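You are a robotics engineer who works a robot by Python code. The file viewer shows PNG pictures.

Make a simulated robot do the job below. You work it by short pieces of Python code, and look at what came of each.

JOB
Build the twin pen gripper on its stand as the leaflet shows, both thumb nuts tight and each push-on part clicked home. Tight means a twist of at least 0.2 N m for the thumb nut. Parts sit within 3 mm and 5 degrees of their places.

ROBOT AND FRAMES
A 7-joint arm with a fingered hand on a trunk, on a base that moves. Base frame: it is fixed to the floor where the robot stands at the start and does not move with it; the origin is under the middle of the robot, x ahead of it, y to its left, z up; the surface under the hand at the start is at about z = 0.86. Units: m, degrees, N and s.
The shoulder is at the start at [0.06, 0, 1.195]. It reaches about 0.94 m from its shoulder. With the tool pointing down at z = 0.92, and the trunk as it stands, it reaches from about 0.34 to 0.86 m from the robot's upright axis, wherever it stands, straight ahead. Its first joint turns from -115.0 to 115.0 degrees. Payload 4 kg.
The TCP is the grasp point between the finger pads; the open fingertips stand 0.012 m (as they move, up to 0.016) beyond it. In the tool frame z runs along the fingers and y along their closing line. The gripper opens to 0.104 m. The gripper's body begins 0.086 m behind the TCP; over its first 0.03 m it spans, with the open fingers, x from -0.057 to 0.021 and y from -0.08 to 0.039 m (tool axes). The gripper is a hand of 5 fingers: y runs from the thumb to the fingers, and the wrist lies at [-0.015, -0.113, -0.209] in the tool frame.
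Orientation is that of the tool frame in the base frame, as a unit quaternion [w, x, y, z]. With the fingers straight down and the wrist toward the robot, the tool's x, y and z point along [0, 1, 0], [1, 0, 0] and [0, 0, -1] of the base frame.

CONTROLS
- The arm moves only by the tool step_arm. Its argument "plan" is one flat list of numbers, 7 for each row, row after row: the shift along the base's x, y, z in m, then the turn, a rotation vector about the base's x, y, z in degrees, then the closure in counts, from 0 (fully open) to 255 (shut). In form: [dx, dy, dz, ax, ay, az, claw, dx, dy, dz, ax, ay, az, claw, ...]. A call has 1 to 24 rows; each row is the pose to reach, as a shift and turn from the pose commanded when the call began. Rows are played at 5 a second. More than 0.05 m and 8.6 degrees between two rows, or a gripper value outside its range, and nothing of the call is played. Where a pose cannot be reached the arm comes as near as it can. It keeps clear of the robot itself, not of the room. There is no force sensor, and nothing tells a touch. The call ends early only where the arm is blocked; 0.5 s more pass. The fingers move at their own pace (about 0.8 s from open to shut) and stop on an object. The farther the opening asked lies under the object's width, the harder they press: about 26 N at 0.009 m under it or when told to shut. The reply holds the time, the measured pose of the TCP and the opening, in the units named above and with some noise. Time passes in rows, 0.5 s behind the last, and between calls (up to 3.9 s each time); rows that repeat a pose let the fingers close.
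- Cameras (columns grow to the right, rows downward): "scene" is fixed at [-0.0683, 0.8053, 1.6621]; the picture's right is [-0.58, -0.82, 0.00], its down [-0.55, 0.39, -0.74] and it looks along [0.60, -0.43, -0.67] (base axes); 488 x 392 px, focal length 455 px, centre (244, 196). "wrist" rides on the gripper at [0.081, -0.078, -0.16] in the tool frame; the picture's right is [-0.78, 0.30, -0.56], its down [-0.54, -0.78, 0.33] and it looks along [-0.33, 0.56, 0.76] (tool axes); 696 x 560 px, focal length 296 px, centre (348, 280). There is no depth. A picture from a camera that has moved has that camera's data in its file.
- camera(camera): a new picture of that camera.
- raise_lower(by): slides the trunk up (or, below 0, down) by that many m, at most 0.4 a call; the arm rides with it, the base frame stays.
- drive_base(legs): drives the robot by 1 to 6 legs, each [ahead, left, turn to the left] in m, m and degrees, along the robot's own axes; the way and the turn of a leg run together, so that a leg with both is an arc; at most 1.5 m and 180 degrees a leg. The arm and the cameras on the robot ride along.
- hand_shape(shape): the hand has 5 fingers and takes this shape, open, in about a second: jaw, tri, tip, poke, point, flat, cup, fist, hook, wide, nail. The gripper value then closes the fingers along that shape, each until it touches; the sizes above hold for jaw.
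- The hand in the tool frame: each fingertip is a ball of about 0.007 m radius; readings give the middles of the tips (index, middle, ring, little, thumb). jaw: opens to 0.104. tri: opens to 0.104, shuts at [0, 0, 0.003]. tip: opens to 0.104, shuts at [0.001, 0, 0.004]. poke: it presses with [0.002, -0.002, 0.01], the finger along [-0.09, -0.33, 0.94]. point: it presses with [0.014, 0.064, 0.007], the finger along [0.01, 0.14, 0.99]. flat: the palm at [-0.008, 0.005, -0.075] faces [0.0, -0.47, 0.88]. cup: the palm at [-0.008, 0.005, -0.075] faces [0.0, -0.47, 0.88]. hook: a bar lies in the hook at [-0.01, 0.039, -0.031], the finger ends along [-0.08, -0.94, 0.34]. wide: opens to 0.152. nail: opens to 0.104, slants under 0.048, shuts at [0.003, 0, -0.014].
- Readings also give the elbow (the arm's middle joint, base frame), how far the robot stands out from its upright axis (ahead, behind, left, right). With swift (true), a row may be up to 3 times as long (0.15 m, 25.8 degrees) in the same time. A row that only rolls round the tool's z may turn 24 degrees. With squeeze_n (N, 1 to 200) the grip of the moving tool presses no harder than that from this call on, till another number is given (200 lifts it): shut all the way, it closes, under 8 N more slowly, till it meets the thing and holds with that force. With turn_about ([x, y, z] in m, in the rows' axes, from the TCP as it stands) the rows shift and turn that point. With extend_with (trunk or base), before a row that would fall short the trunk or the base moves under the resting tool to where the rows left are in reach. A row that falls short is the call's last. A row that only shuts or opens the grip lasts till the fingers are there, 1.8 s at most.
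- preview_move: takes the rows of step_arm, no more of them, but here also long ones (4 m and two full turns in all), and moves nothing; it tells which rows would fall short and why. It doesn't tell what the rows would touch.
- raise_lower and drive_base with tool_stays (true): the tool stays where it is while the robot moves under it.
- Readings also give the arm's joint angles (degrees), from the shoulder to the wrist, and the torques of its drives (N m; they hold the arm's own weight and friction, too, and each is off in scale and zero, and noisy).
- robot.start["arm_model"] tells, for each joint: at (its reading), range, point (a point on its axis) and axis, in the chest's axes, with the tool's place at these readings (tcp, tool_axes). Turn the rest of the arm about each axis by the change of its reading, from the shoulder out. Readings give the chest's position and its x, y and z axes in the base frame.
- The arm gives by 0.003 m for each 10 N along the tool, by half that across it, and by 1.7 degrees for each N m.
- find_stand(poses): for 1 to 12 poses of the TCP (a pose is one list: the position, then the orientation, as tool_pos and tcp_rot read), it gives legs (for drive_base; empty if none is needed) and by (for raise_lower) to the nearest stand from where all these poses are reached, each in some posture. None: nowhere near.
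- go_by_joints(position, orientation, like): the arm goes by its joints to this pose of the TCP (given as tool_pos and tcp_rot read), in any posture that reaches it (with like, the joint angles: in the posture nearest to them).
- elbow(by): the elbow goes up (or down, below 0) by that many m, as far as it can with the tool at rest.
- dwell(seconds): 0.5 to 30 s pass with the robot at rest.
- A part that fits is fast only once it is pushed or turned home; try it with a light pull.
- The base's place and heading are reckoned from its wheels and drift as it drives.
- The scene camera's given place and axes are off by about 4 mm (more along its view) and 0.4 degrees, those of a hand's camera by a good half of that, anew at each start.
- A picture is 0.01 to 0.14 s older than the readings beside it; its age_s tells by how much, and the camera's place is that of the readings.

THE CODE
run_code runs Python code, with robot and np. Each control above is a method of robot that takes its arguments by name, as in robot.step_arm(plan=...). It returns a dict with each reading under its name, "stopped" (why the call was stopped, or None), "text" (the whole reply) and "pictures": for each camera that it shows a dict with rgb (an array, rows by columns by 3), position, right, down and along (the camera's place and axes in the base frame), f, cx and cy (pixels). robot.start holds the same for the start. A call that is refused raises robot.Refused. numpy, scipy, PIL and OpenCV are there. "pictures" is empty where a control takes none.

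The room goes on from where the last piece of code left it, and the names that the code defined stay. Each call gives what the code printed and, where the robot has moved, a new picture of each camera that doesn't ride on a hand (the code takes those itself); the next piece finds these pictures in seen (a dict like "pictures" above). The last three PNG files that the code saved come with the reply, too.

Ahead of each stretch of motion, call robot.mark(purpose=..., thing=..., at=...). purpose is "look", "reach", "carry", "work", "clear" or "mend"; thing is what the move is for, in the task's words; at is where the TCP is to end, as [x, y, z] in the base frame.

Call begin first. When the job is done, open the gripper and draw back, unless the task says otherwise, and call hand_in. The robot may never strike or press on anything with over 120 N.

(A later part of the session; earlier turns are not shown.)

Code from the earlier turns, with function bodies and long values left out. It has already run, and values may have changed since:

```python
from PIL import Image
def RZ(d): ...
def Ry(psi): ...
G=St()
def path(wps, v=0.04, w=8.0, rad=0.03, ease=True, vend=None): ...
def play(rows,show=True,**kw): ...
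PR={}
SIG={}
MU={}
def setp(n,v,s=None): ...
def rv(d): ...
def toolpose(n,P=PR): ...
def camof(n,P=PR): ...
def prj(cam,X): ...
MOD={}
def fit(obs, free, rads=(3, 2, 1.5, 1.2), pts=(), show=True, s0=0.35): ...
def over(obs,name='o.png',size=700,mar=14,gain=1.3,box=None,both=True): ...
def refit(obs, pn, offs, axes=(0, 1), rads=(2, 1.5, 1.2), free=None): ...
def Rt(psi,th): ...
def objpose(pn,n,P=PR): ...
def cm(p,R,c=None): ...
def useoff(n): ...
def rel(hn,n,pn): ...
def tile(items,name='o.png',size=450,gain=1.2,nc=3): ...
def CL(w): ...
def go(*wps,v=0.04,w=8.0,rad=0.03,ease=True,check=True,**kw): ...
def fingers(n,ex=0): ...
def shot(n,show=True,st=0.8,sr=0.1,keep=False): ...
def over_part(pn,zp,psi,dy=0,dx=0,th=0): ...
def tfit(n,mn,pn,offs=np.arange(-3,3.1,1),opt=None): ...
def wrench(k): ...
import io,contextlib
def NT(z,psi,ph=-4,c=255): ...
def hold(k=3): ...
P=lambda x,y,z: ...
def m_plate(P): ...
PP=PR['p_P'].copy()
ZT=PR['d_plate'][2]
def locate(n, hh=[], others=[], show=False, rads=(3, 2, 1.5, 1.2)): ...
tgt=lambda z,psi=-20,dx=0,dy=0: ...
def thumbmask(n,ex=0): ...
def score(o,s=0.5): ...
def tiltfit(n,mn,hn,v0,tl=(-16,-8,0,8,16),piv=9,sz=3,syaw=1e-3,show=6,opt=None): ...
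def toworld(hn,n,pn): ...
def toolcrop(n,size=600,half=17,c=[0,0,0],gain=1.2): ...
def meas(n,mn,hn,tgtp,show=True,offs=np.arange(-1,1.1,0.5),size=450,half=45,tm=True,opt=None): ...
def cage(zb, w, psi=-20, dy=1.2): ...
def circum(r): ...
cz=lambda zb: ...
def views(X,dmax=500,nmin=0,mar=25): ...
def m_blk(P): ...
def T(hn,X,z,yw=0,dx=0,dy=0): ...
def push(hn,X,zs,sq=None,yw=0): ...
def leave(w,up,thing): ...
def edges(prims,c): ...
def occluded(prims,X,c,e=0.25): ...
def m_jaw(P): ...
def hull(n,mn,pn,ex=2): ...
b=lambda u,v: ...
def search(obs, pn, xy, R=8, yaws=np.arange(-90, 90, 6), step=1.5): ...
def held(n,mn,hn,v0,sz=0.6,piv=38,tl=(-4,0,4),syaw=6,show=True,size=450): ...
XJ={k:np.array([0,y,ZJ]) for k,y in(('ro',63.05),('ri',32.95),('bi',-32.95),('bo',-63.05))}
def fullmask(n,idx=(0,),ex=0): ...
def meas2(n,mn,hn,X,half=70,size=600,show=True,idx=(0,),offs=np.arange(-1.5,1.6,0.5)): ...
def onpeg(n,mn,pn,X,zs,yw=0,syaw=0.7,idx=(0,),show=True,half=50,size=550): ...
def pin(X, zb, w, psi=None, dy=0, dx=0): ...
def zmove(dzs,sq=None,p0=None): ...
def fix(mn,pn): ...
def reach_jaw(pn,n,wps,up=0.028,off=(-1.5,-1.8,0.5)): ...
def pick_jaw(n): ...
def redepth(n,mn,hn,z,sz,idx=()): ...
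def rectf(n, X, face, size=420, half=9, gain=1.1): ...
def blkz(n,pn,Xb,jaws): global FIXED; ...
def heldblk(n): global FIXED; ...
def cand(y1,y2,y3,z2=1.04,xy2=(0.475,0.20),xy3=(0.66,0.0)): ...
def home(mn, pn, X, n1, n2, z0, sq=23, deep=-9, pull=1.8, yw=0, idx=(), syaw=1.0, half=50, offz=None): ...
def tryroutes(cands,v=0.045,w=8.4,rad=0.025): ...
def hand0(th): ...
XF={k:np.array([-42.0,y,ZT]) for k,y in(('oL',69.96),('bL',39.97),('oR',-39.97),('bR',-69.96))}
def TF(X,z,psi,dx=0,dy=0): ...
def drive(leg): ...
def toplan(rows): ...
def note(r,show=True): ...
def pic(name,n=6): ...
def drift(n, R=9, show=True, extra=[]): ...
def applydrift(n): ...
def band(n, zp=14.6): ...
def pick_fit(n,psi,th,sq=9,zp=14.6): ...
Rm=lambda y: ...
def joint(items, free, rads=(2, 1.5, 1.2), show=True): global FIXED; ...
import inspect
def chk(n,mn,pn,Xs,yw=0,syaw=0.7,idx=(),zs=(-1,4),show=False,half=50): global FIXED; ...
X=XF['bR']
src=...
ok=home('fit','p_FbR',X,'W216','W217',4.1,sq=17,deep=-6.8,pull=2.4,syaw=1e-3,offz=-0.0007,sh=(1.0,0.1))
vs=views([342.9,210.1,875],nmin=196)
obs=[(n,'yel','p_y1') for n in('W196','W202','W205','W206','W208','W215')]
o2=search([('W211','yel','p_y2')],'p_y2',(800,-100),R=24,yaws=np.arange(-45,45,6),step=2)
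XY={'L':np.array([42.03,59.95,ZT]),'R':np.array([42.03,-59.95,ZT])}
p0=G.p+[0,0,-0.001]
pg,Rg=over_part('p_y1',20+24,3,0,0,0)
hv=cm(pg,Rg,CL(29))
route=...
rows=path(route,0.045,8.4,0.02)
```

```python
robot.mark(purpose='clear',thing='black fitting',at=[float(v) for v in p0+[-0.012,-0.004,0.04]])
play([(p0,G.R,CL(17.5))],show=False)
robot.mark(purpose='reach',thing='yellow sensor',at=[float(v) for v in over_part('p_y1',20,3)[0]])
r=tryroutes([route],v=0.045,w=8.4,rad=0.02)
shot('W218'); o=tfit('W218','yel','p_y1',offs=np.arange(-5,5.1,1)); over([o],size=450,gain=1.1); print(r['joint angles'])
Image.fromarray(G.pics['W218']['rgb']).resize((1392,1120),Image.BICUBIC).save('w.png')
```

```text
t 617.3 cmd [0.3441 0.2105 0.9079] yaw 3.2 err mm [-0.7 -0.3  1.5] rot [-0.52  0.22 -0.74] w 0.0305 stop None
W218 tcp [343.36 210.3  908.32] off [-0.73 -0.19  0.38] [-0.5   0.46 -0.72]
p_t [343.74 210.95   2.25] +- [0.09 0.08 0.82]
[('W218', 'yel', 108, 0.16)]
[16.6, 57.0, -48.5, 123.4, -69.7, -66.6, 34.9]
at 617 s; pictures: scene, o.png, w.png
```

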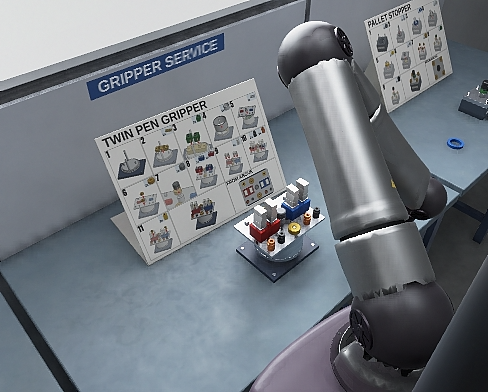

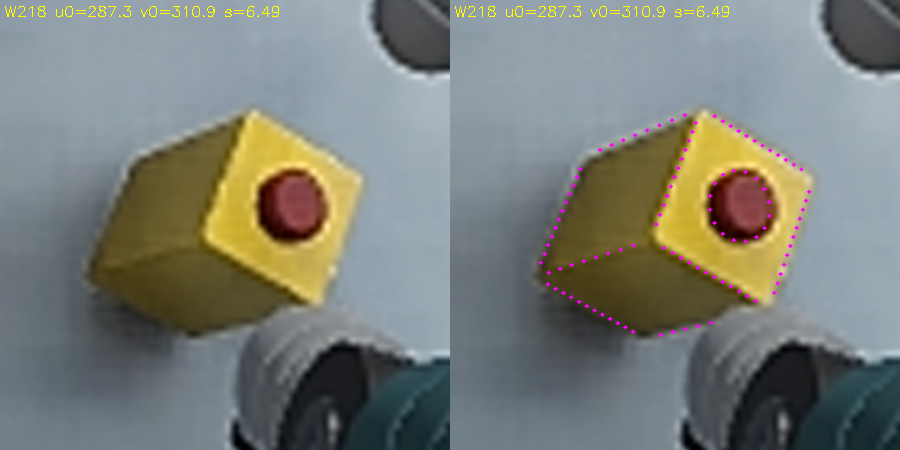

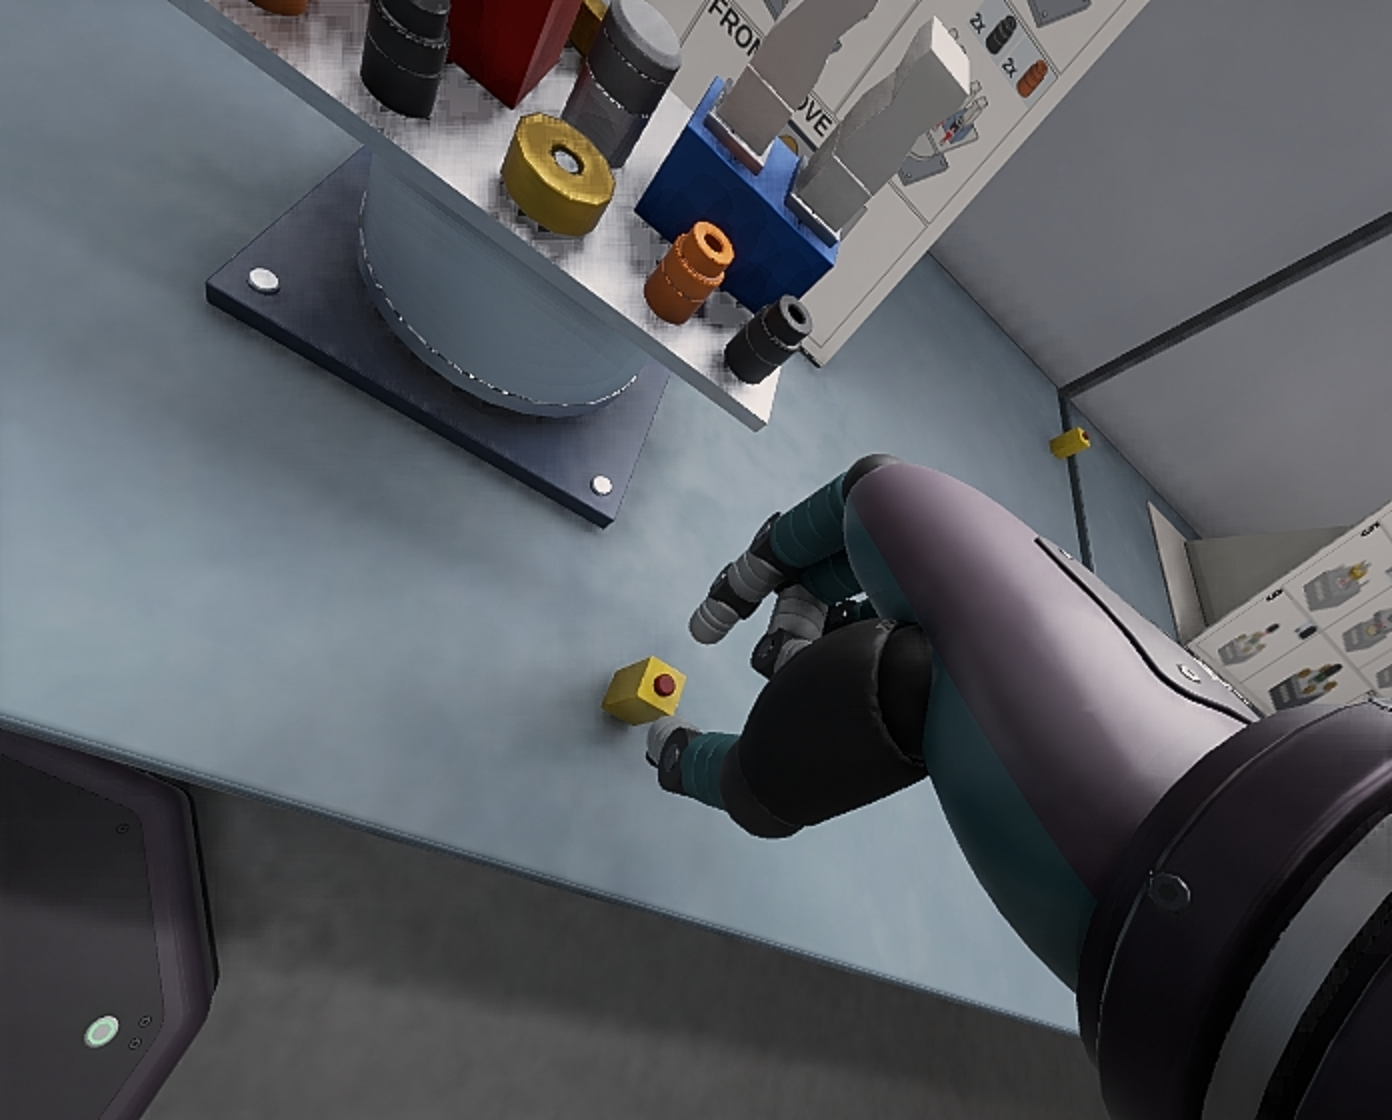

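```python
pt_save=PR['p_t'].copy(); e_save=PR['e_W218'].copy(); mu_save=MU['e_W218'].copy(); sg_save=SIG['e_W218'].copy()
for k in('bL','oR','bR'): print(k,end=' '); chk('W218','fit','p_F'+k,XF[k],syaw=1e-3)
for k in('bi','bo'): print(k,end=' '); chk('W218','jaw','p_'+k,XJ[k],yw=PR['p_'+k][3]-PP[3])
ob=locate('W218'); over(ob,size=800,box=(310,110,125),gain=1.2)
tile([('W218',P(*XF[k])+[0,0,6],17) for k in('bL','oR','bR')],size=450,gain=1.4,name='t.png')
print(PR['e_W218'].round(2))
```

```text
bL W218 on peg [-0.04 -0.06  0.31] yaw,tilt [0.  0.4 0.4] score 49 | tcp over the seat -45.76 off [-0.6 -0.5  0.4]
oR W218 on peg [-0.03 -0.14  0.45] yaw,tilt [ 0.   0.1 -0.2] score 99 | tcp over the seat -45.71 off [-0.6 -0.6  0.4]
bR W218 on peg [ 0.03 -0.05  0.29] yaw,tilt [0.  0.2 0.2] score 91 | tcp over the seat -45.81 off [-0.6 -0.5  0.3]
bi W218 on peg [-0.12 -0.07  0.2 ] yaw,tilt [-2.8 -0.2  0. ] score 53 | tcp over the seat -79.02 off [-0.6 -0.5  0.3]
bo W218 on peg [-0.02  0.01  1.13] yaw,tilt [-1.2  0.  -0.5] score 108 | tcp over the seat -79.04 off [-0.6 -0.5  0.3]
[ 0.14 -0.34 -0.04  0.13  0.03 -0.04]
at 617 s; pictures: o.png, t.png
```

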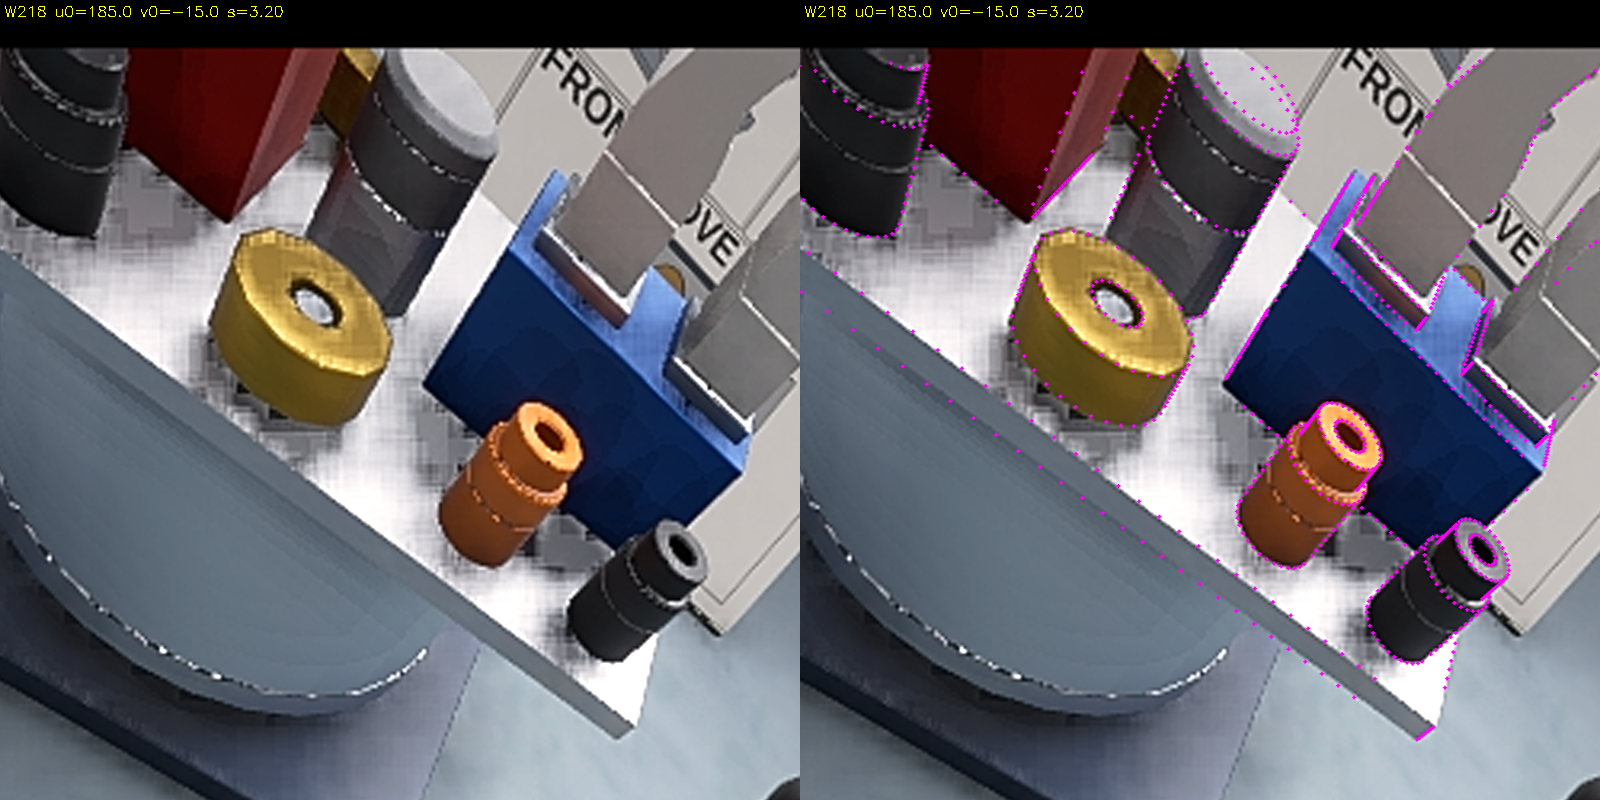

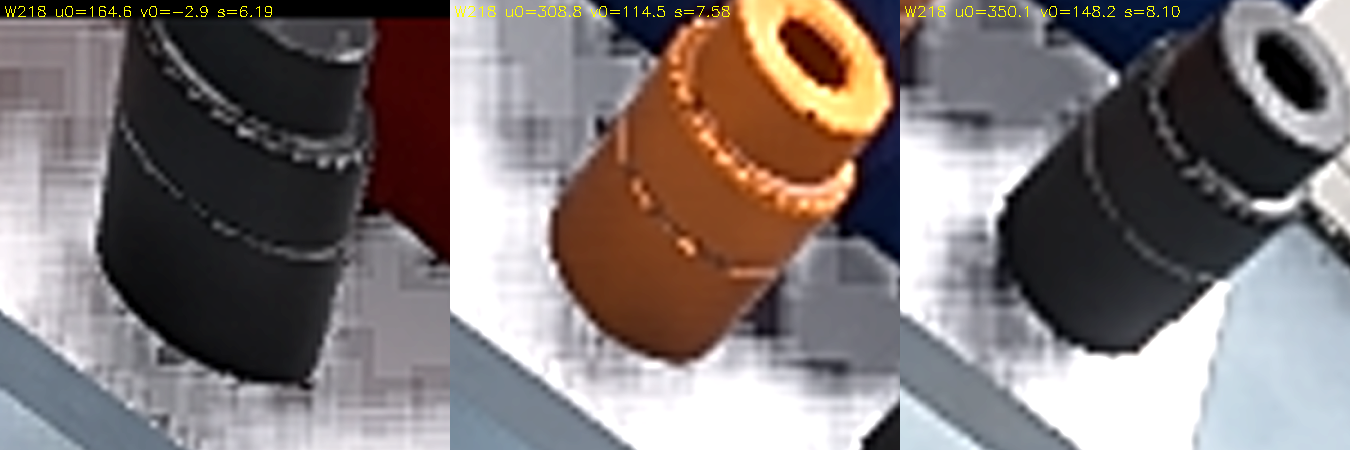

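```python
tile([('W218',P(-12,XJ[k][1],XJ[k][2]+3),16) for k in('bi','bo')],size=750,gain=1.3,name='t.png')
chk('W218','jaw','p_bo',XJ['bo'],yw=PR['p_bo'][3]-PP[3],show=True,half=62)
print([ (k,(rel('p_'+k,None,'p_P')-XJ[k]).round(2)) for k in XJ])
```

```text
W218 on peg [-0.02  0.01  1.13] yaw,tilt [-1.2  0.  -0.5] score 108 | tcp over the seat -79.04 off [-0.6 -0.5  0.3]
in p_P [-0.1  63.05 40.7 ] yaw -1.0 tilt [ 0.1 -0.1]
in p_P [-0.22 32.79 39.97] yaw -2.1 tilt [0.  0.6]
in p_P [  0.36 -33.09  40.98] yaw -2.6 tilt [-0.2  0.1]
in p_P [ -0.43 -63.5   40.95] yaw -0.5 tilt [-0.9  0.3]
[('ro', array([-0.1 , -0.  ,  0.91])), ('ri', array([-0.22, -0.16,  0.18])), ('bi', array([ 0.36, -0.14,  1.19])), ('bo', array([-0.14, -0.45,  1.16]))]
at 617 s; pictures: t.png, o.png
```

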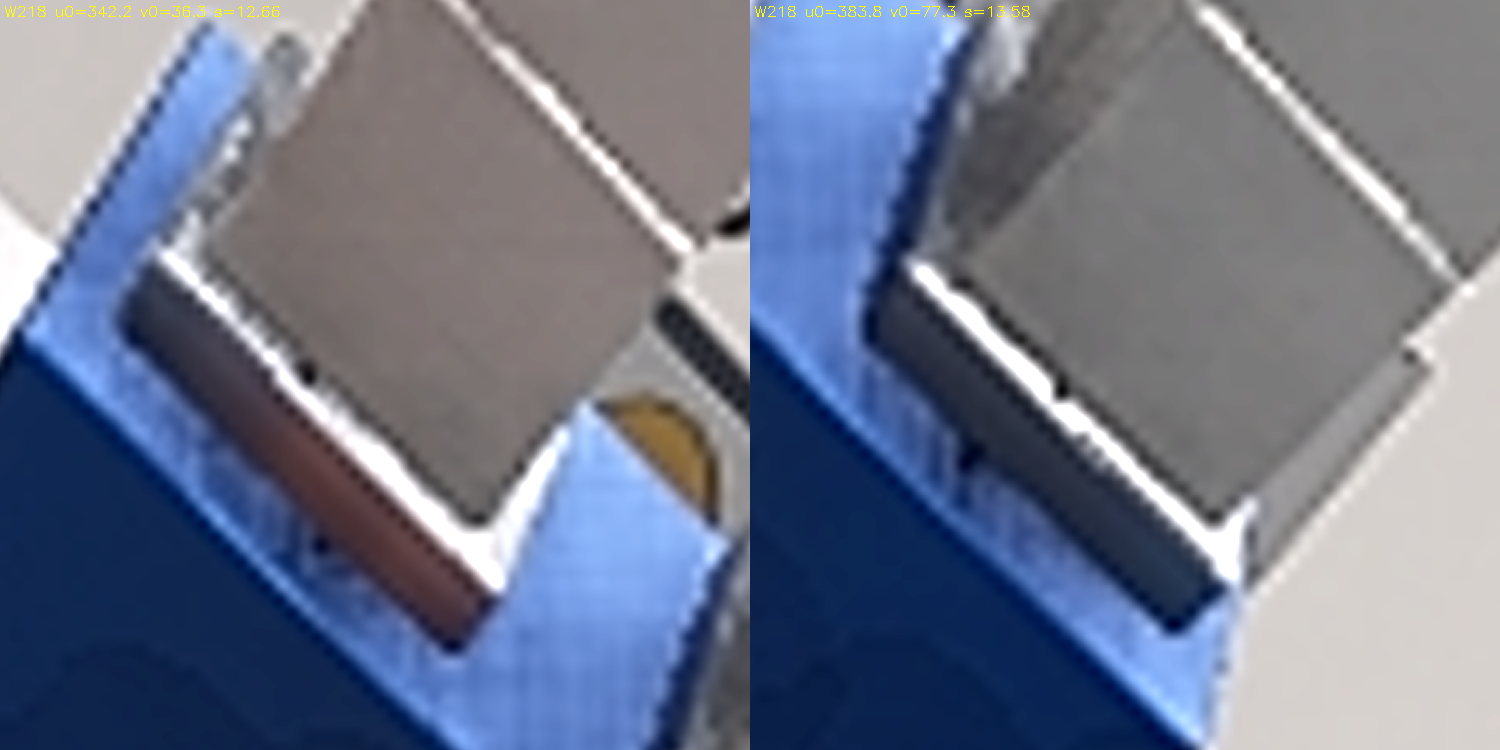

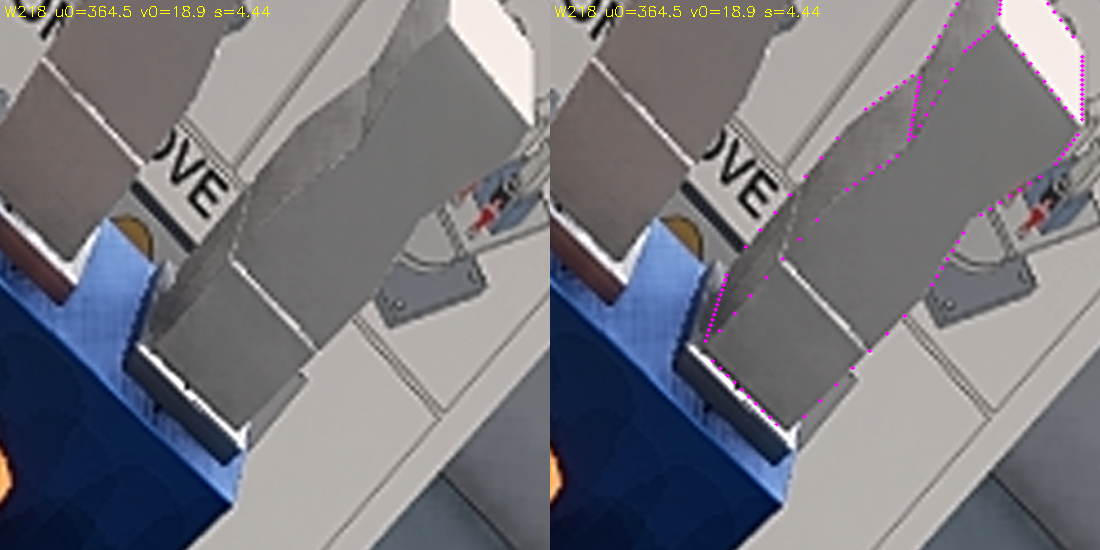

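```python
def pick_yel(n,psi,zp=19.5,sq=11):
    pg,Rg=over_part('p_t',zp,psi,0,0,0)
    r=go(cm(pg,Rg,CL(26)),v=0.012,w=6); shot(n+'a',show=False); o=tfit(n+'a','yel','p_t',offs=np.arange(-2,2.1,1))
    c=band(n+'a',zp); F=np.array(r['fingertips'])*1000; m=np.array([0.4,-0.5,3.4]); dv=np.clip(c-m,-2.5,2.5); print('middle in the tool frame',c.round(2),F[0],F[4])
    p1=G.p+G.R@dv/1000; rows=([(p1,G.R,G.claw)] if np.linalg.norm(dv)>0.9 else [])+[(p1 if np.linalg.norm(dv)>0.9 else G.p.copy(),G.R,255)]
    r=play(rows,squeeze_n=sq); print(r['fingertips'][0],r['fingertips'][4],wrench(-1)[0][:3].round(1))
    shot(n,keep=True,show=False); fullmask(n,()); setp('h_y',[-0.6,-0.3,-3.4-zp,0,0,0],[4,4,0.4,6,3,3]); o=(n,'yel','h_y'); refit([o],'h_y',np.arange(-3,3.1,0.75),rads=(2,1.5,1.2,1))
    v=PR['h_y']; print('at the pinch',(v[:3]+rv([v[4],v[5],0])@[0,0,zp]).round(2),'score %.0f'%score(o)); SIG['h_y'][:]=[2,2,0.3,3,3,3]; over([o],size=450,gain=1.2); return o
o=tfit('W218','yel','p_y1',offs=np.arange(-3,3.1,1)); t,R=toolpose('W218'); G.off=t/1000-G.p; G.offR=R@G.R.T
o=pick_yel('W219',2.6)
```

```text
p_t [343.88 210.72   2.2 ] +- [0.09 0.08 0.82]
[('W218', 'yel', 108, 0.16)]
t 618.7 cmd [0.3444 0.2112 0.8824] yaw 3.4 err mm [ 0.9 -2.5  0.2] rot [-0.76  0.05 -0.45] w 0.0247 stop None
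p_t [344.08 212.05   2.31] +- [0.1  0.08 0.68]
[('W219a', 'yel', 109, 0.23)]
middle in the tool frame [0.46 0.43 3.22] [ 0.3 21.5  4. ] [  0.3 -21.5   2.6]
t 620.4 cmd [0.3454 0.2114 0.8826] yaw 3.4 err mm [ 0.  -1.5  0. ] rot [-0.45  0.55 -0.52] w 0.0106 stop None
[0.0016, 0.012, 0.0038] [0.0006, -0.0131, 0.0023] [ 0.5 -0.4 -0.2]
h_y [ -0.47   1.47 -22.81   2.31   0.56   2.62] +- [0.38 0.24 0.38 0.79 0.44 0.72]
[('W219', 'yel', 96, 0.23)]
at the pinch [ 0.42  1.28 -3.33] score 73
at 620 s; pictures: scene, o.png
```

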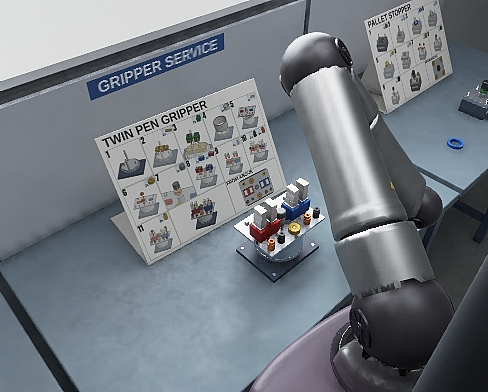

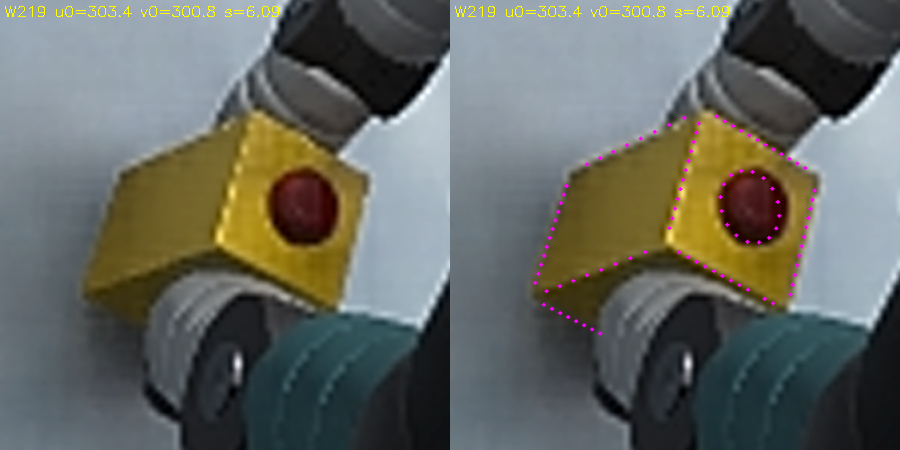

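```python
print(PR['d_yel'],SIG['d_yel'])
d0=PR['d_yel'].copy(); print(MOD['yel'](PR))
setp('d_yel2',[27.06,15.95,29.3,3.5],[0.5,0.3,1,0.5])
MOD['yel']=lambda P:[('box',0,0,0,P['d_yel2'][0],P['d_yel2'][1],P['d_yel2'][1]),('cyl',0,0,P['d_yel2'][0],P['d_yel2'][2],P['d_yel2'][3],{'n':0.5})]
MOD['yel2']=MOD['yel']
setp('p_t',[344,211.3,2.3],[3,3,3]); 
for n in('W218','W219a'): print(n,SIG['e_'+n])
obs=[('W218','yel2','p_t'),('W219a','yel2','p_t'),('W219','yel2','h_y')]
SIG['h_y'][:]=[2,2,0.3,3,3,3]
fit(obs,['d_yel2','p_t','h_y','e_W219a','e_W218'],rads=(2,1.5,1.2,1)); over(obs,size=450,gain=1.3)
```

```text
[15.986  15.9135 27.0604  3.8041] [2. 2. 3. 1.]
[('box', 0, 0, 0, np.float64(27.06042274472932), np.float64(15.986046158799594), np.float64(15.913538907164954)), ('circ', 0, 0, np.float64(28.06042274472932), np.float64(3.804070072864678), {'n': 0.5})]
W218 [0.8 0.8 0.8 0.1 0.1 0.1]
W219a [0.8 0.8 0.8 0.1 0.1 0.1]
d_yel2 [27.57 15.78 29.8   3.81] +- [0.25 0.1  0.31 0.08]
p_t [343.78 211.54   2.22] +- [0.61 0.61 0.53]
h_y [ -0.4    1.54 -22.86   2.45   0.6    2.07] +- [0.35 0.22 0.29 0.78 0.52 0.72]
e_W219a [-0.25 -0.45  0.28  0.   -0.02 -0.  ] +- [0.59 0.59 0.63 0.1  0.1  0.1 ]
e_W218 [ 0.27  0.43 -0.03  0.01 -0.01  0.  ] +- [0.59 0.59 0.67 0.1  0.1  0.1 ]
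[('W218', 'yel2', 131, 0.09), ('W219a', 'yel2', 139, 0.17), ('W219', 'yel2', 129, 0.18)]
at 620 s; pictures: o.png
```

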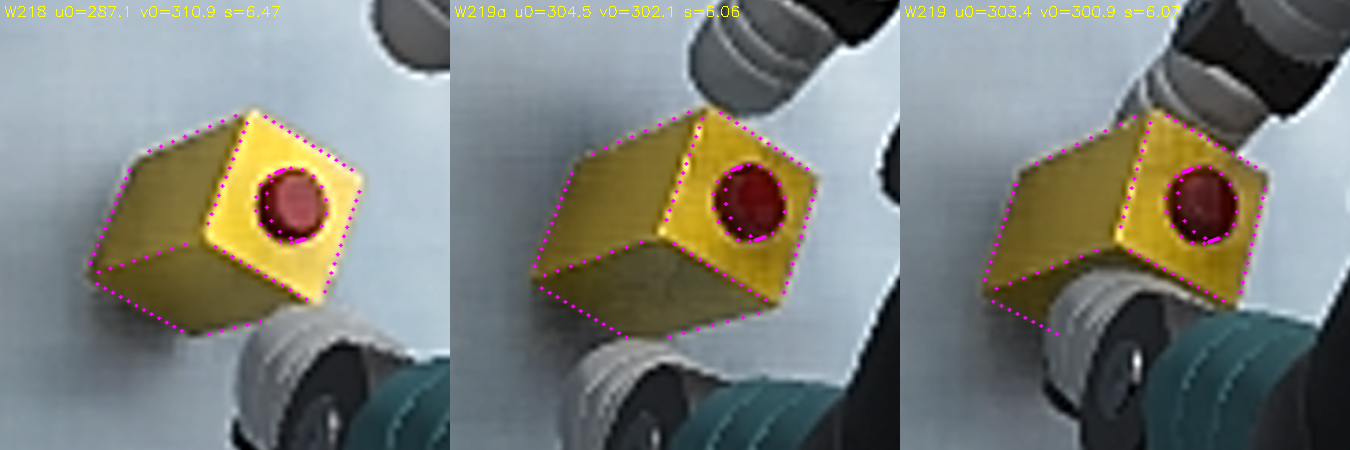

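```python
MU['h_y']=PR['h_y'].copy(); X=XY['L']; G.off=np.array([-0.0003,-0.0006,0.0]); G.offR=rv([-0.3,0.35,-0.5])
tg=T('h_y',X,16,90)
robot.mark(purpose='carry',thing='yellow sensor',at=[float(v) for v in T('h_y',X,0,90)[0]])
a=G.p+[-0.002,-0.002,0.06]
c1=[(a,G.R,255),(np.array([0.35,0.22,1.03]),Ry(18),255),(np.array([0.42,0.30,1.088]),Ry(60),255),T('h_y',X,100,87,3,-3),T('h_y',X,50,90,1.5),tg]
r=tryroutes([c1],v=0.04,w=8.2,rad=0.025)
print(r['joint angles'],r['fingertips'][0],r['fingertips'][4],r['width'])
d=meas2('W220','yel','h_y',X,idx=(),offs=np.arange(-2,2.1,0.5))
Image.fromarray(G.pics['W220']['rgb']).resize((1392,1120),Image.BICUBIC).save('w.png')
```

```text
t 624.7 cmd [0.4878 0.3977 0.993 ] yaw 95.3 err mm [0.  0.7 0.2] rot [ 0.05 -0.5  -0.52] w 0.0098 stop None
[-5.8, 51.3, -42.2, 93.3, -117.4, -86.5, 24.0] [0.0016, 0.012, 0.0038] [0.0009, -0.0134, 0.0026] 0.0098
h_y [  0.11   1.56 -22.83   0.97   0.49   0.84] score 75
off [0.39 1.56 0.34] [ 0.13 -0.66 -0.45]
in p_P [43.41 62.63 22.95] yaw 88.6 tilt [ 1.5 -1.2]
from the seat [ 1.38  2.68 16.37] F [ 0.3 -0.6  0.4]
at 625 s; pictures: scene, o.png, w.png
```

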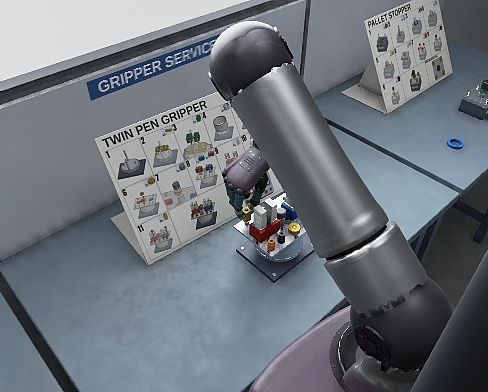

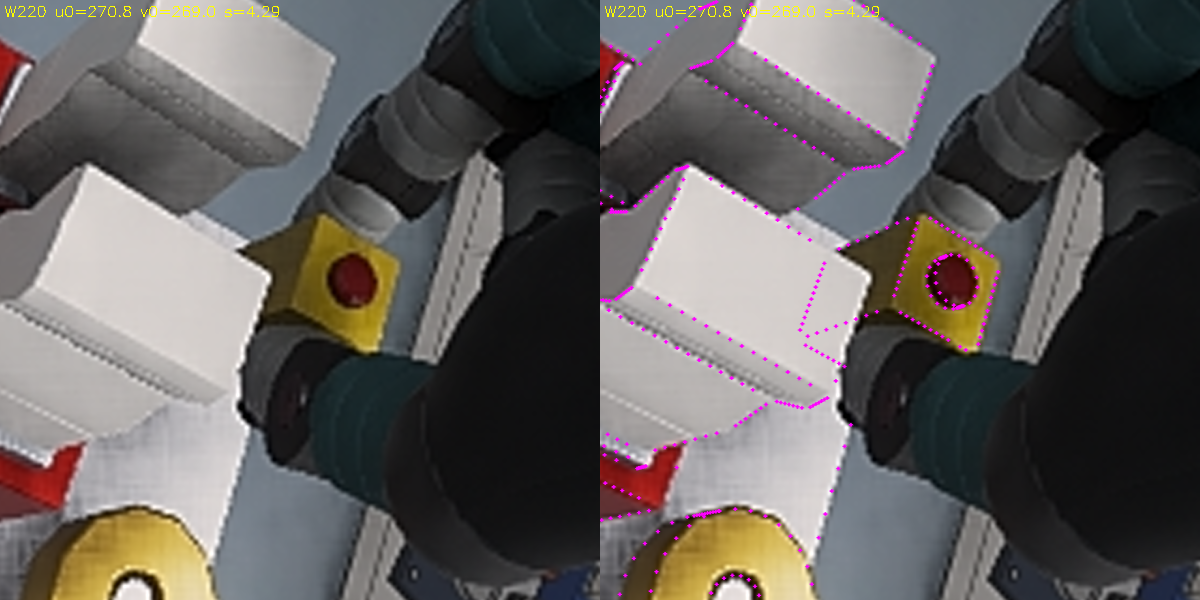

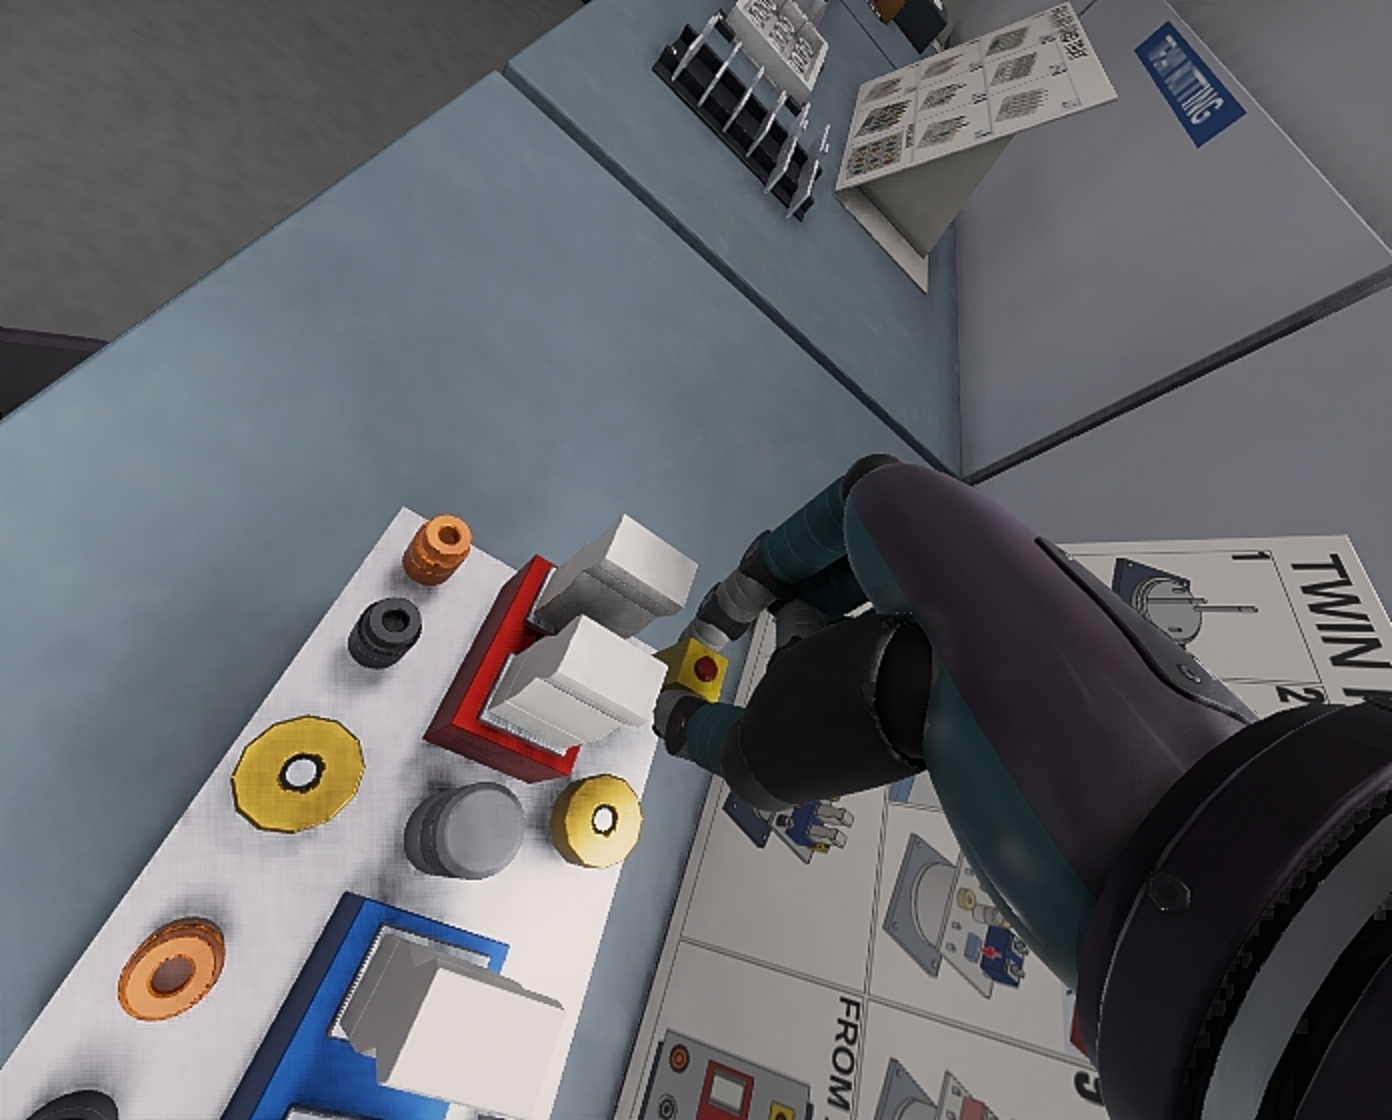

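```python
for k in('ro','ri','bi'): print(k,end=' '); chk('W220','jaw','p_'+k,XJ[k],yw=PR['p_'+k][3]-PP[3])
for k in('oL','bL','oR'): print(k,end=' '); chk('W220','fit','p_F'+k,XF[k],syaw=1e-3)
setp('p_ri',PR['p_ri'],[0.5,0.5,1,1.5,1,1]); setp('p_ro',PR['p_ro'],[0.5,0.5,1,1.5,1,1])
joint([('W220',hull('W220','yel','h_y',4),[]),('W202',[],[])],['p_ri','p_ro'])
def meas3(n,mn,hn,X,half=70,size=600,show=True,offs=np.arange(-1.5,1.6,0.5),new=True):
    if new: shot(n,keep=True,show=False)
    fingers(n); ob=locate(n,hull(n,mn,hn,4)); hj=[]
    for k in XJ: hj+=hull(n,'jaw','p_'+k,2)
    fullmask(n,()); MU[hn]=PR[hn].copy(); o=(n,mn,hn,{'not':hj})
    with contextlib.redirect_stdout(io.StringIO()): refit([o],hn,offs,rads=(2.5,2,1.5,1.2,1))
    print(hn,PR[hn].round(2),'score %.0f'%score(o)); useoff(n); d=rel(hn,n,'p_P')-X; print('from the seat',d.round(2),'F',wrench(-1)[0][:3].round(1))
    if show: over([o]+ob,size=size,box=(*prj(camof(n),objpose(hn,n)[0]+[0,0,14]),half),gain=1.2)
    return d
setp('h_y',[-0.4,1.54,-22.86,2.45,0.6,2.07],[2,2,0.3,3,2,2])
d=meas3('W220','yel','h_y',X,new=False)
```

```text
ro W220 on peg [-0.18  0.11 -0.03] yaw,tilt [-0.8 -0.5  0.6] score 105 | tcp over the seat 5.30 off [ 0.5  1.8 -0.4]
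ri W220 on peg [0.25 0.17 0.62] yaw,tilt [-1.6  0.1 -0.1] score 130 | tcp over the seat 5.43 off [ 0.5  1.8 -0.3]
bi W220 on peg [ 0.11 -0.06  2.53] yaw,tilt [-2.7  0.5 -0.3] score 103 | tcp over the seat 5.95 off [0.4 1.6 0.2]
oL W220 on peg [-0.01  0.02 -0.45] yaw,tilt [ 0.  -0.   0.1] score 100 | tcp over the seat 38.57 off [ 0.5  1.8 -0.3]
bL W220 on peg [-0.02 -0.01 -0.09] yaw,tilt [ 0.  -0.3  0.1] score 86 | tcp over the seat 38.65 off [ 0.5  1.8 -0.3]
oR W220 on peg [-0.03  0.    0.72] yaw,tilt [0.  0.3 0.4] score 79 | tcp over the seat 38.66 off [ 0.5  1.8 -0.3]
p_ri [-0.27 33.01 40.56] [-1.5 -0.1  0.6]
p_ro [-0.51 63.07 40.51] [-1.2 -0.1  0.8]
h_y [ -0.03   1.62 -22.82   0.86   0.58   1.12] score 73
off [ 0.52  1.82 -0.25] [-0.18 -0.53 -0.45]
in p_P [43.44 62.62 22.37] yaw 88.5 tilt [ 0.9 -0.9]
from the seat [ 1.41  2.67 15.78] F [ 0.3 -0.6  0.4]
at 625 s; pictures: o.png
```

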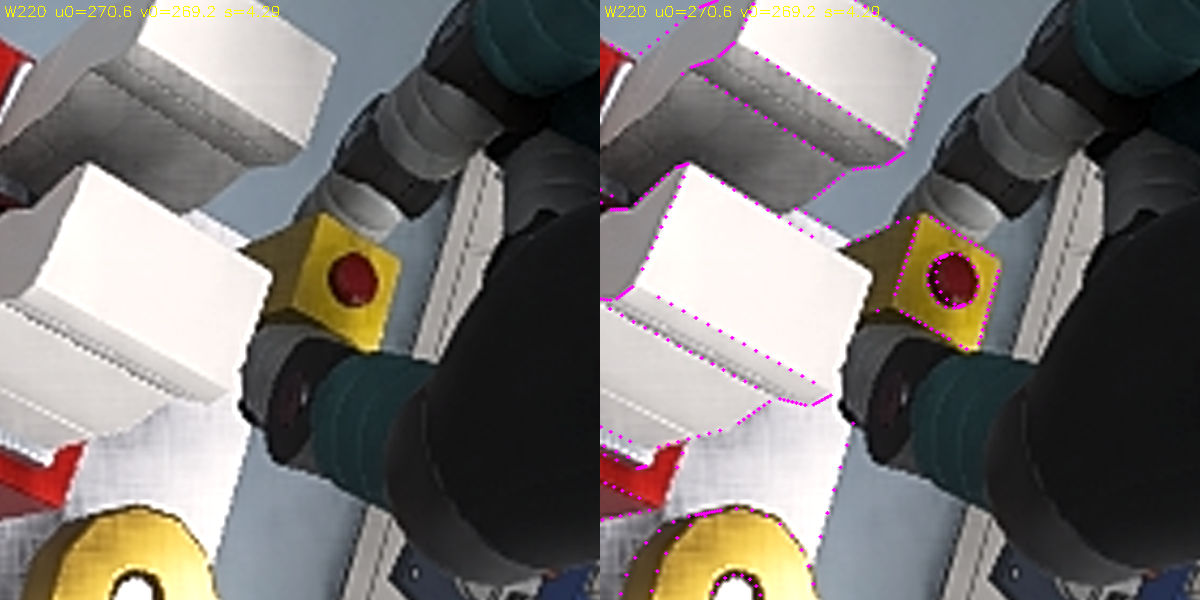

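```python
r=play([T('h_y',X,z,90,0.2,0.3) for z in(14.5,13,11.5)])
d=meas3('W221','yel','h_y',X,offs=np.arange(-1,1.1,0.5))
```

```text
t 625.7 cmd [0.4872 0.3957 0.9887] yaw 96.9 err mm [ 0.6 -0.4 -1.3] rot [-0.08 -0.23 -0.44] w 0.0098 stop None
h_y [ -0.03   1.46 -22.8    0.51   0.23   1.06] score 66
off [ 1.01  0.39 -0.81] [-0.33 -0.37 -0.47]
in p_P [42.61 58.72 17.55] yaw 89.6 tilt [-0.1 -0.2]
from the seat [ 0.58 -1.23 10.96] F [ 1.1  0.3 -1.1]
at 626 s; pictures: scene, o.png
```

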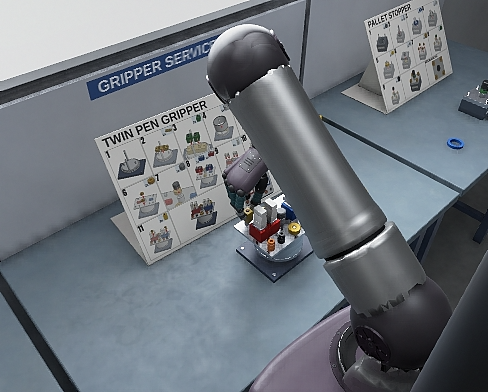

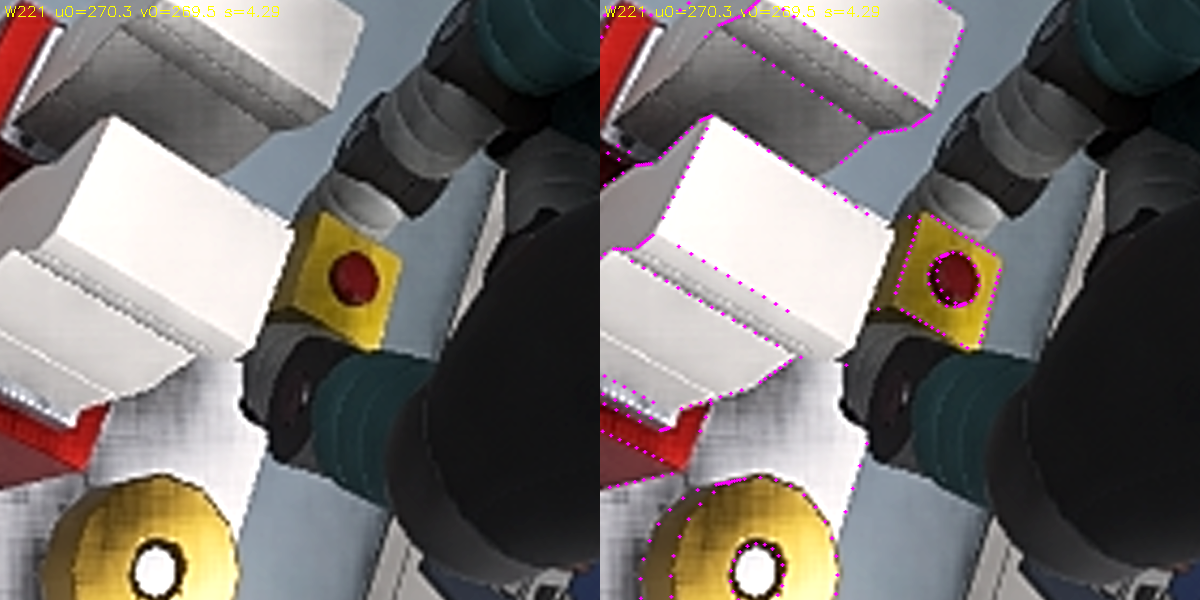

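```python
r=play([T('h_y',X,z,90,0.15,-0.2) for z in(10.6,9,7,5)])
d=meas3('W222','yel','h_y',X,offs=np.arange(-1.5,1.6,0.5)); print(r['fingertips'][0],r['fingertips'][4])
```

```text
t 627.0 cmd [0.4867 0.3966 0.9827] yaw 97.2 err mm [-0.4 -1.7  0.4] rot [-0.14 -0.54 -0.35] w 0.0097 stop None
h_y [  0.27   2.1  -22.78  -0.99  -1.01   0.7 ] score 51
off [0.7  0.17 0.81] [-0.55 -0.7  -0.65]
in p_P [41.34 59.78 13.23] yaw 88.3 tilt [ 0.1 -1.5]
from the seat [-0.69 -0.17  6.64] F [-0.1 -0.4 -3.8]
[0.0016, 0.012, 0.0038] [0.0015, -0.0134, 0.0031]
at 627 s; pictures: scene, o.png
```

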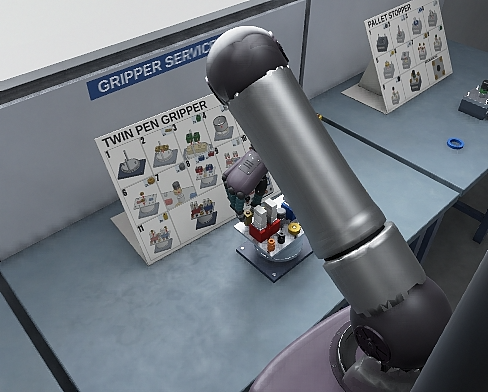

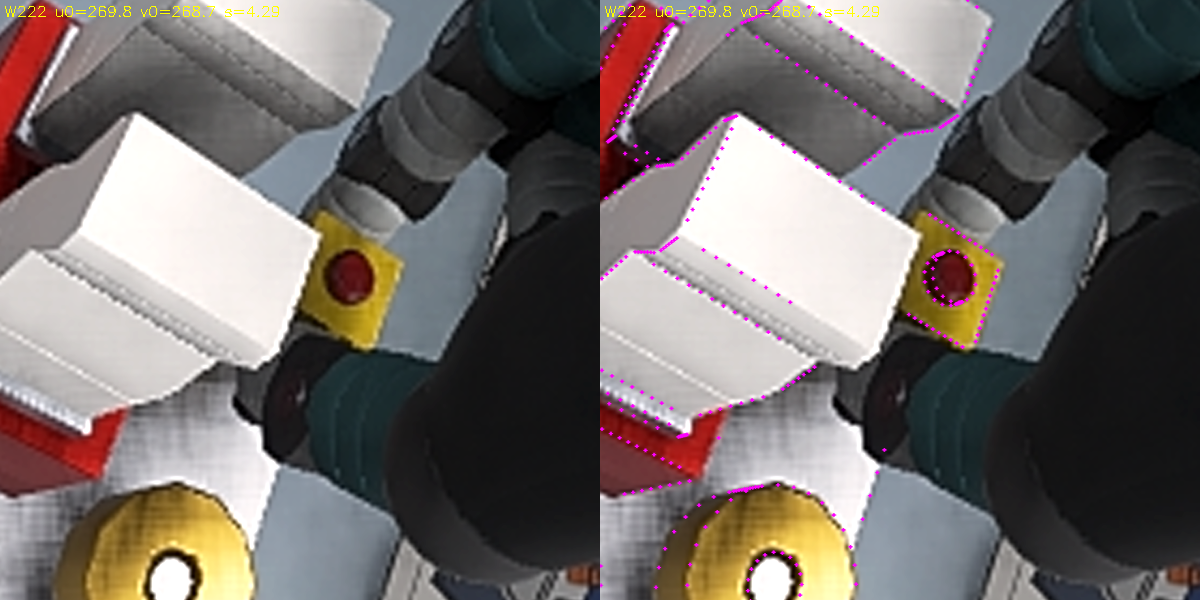

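```python
ex=RZ(PP[3])@np.array([1,0,0.]); ey=RZ(PP[3])@np.array([0,1,0.]); pb=G.p.copy(); Rb=RZ(-0.7)@G.R
robot.mark(purpose='mend',thing='yellow sensor',at=[float(v) for v in pb+ex*0.0008])
rows=[(pb+ex*0.0004+[0,0,0.003],Rb,255),(pb+ex*0.0008+[0,0,0.0035],Rb,255),(pb+ex*0.0008+[0,0,0.0018],Rb,255),(pb+ex*0.0008+[0,0,0.0],Rb,255),(pb+ex*0.0008+[0,0,-0.001],Rb,255)]
r=play(rows); PR['h_y']=np.array([0.1,1.7,-22.8,-0.3,-0.3,0.9]); SIG['h_y'][:]=[1.5,1.5,0.3,3,2,2]
d=meas3('W223','yel','h_y',X,offs=np.arange(-1.5,1.6,0.5)); print(r['fingertips'][0],r['fingertips'][4])
```

```text
t 628.4 cmd [0.4875 0.3967 0.9817] yaw 96.5 err mm [ 0.4 -0.2  0.2] rot [-0.15 -0.41 -0.57] w 0.0097 stop None
h_y [  0.27   1.68 -22.78  -1.3   -0.72   0.73] score 56
off [0.73 0.64 0.16] [-0.37 -0.49 -0.51]
in p_P [42.58 60.33 11.57] yaw 87.4 tilt [ 0.2 -1.1]
from the seat [0.55 0.38 4.99] F [ 0.5 -0.6 -2. ]
[0.0016, 0.012, 0.0038] [0.0015, -0.0134, 0.0031]
at 628 s; pictures: scene, o.png
```

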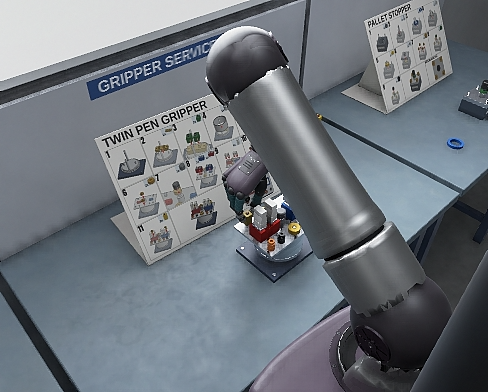

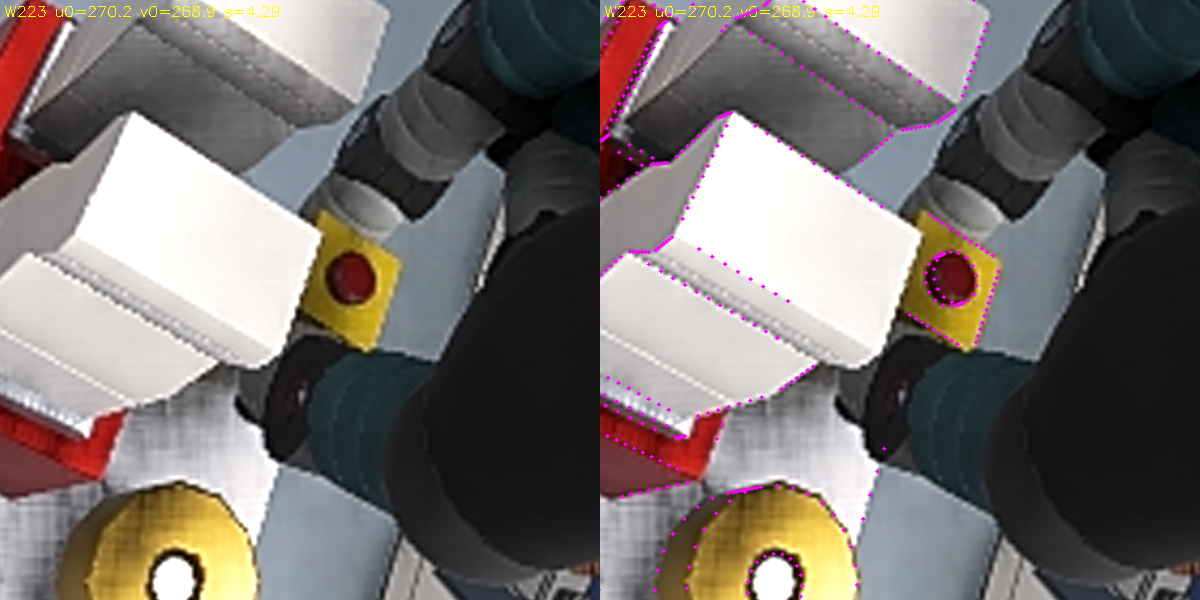

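```python
robot.mark(purpose='carry',thing='yellow sensor',at=[float(v) for v in G.p-[0,0,0.0025]])
pb=G.p.copy(); Rb=G.R.copy()
r=play([(pb+[0,0,-0.0012]-ey*0.0001,RZ(0.9)@Rb,255),(pb+[0,0,-0.0025]-ey*0.0002,RZ(1.6)@Rb,255)])
d=meas3('W224','yel','h_y',X,offs=np.arange(-1.5,1.6,0.5)); print(r['fingertips'][0],r['fingertips'][4])
```

```text
t 629.1 cmd [0.4875 0.3965 0.9792] yaw 98.1 err mm [-0.6 -1.6 -0.2] rot [-0.14 -0.43 -0.68] w 0.0097 stop None
h_y [  0.52   1.61 -22.76  -1.61  -0.96   0.24] score 48
off [ 0.56  0.45 -0.14] [-0.24 -0.4  -0.63]
in p_P [42.41 60.23  8.81] yaw 88.6 tilt [ 0.9 -1.2]
from the seat [0.38 0.28 2.23] F [ 0.4 -2.2 -1.6]
[0.0016, 0.012, 0.0038] [0.0015, -0.0134, 0.0031]
at 629 s; pictures: scene, o.png
```

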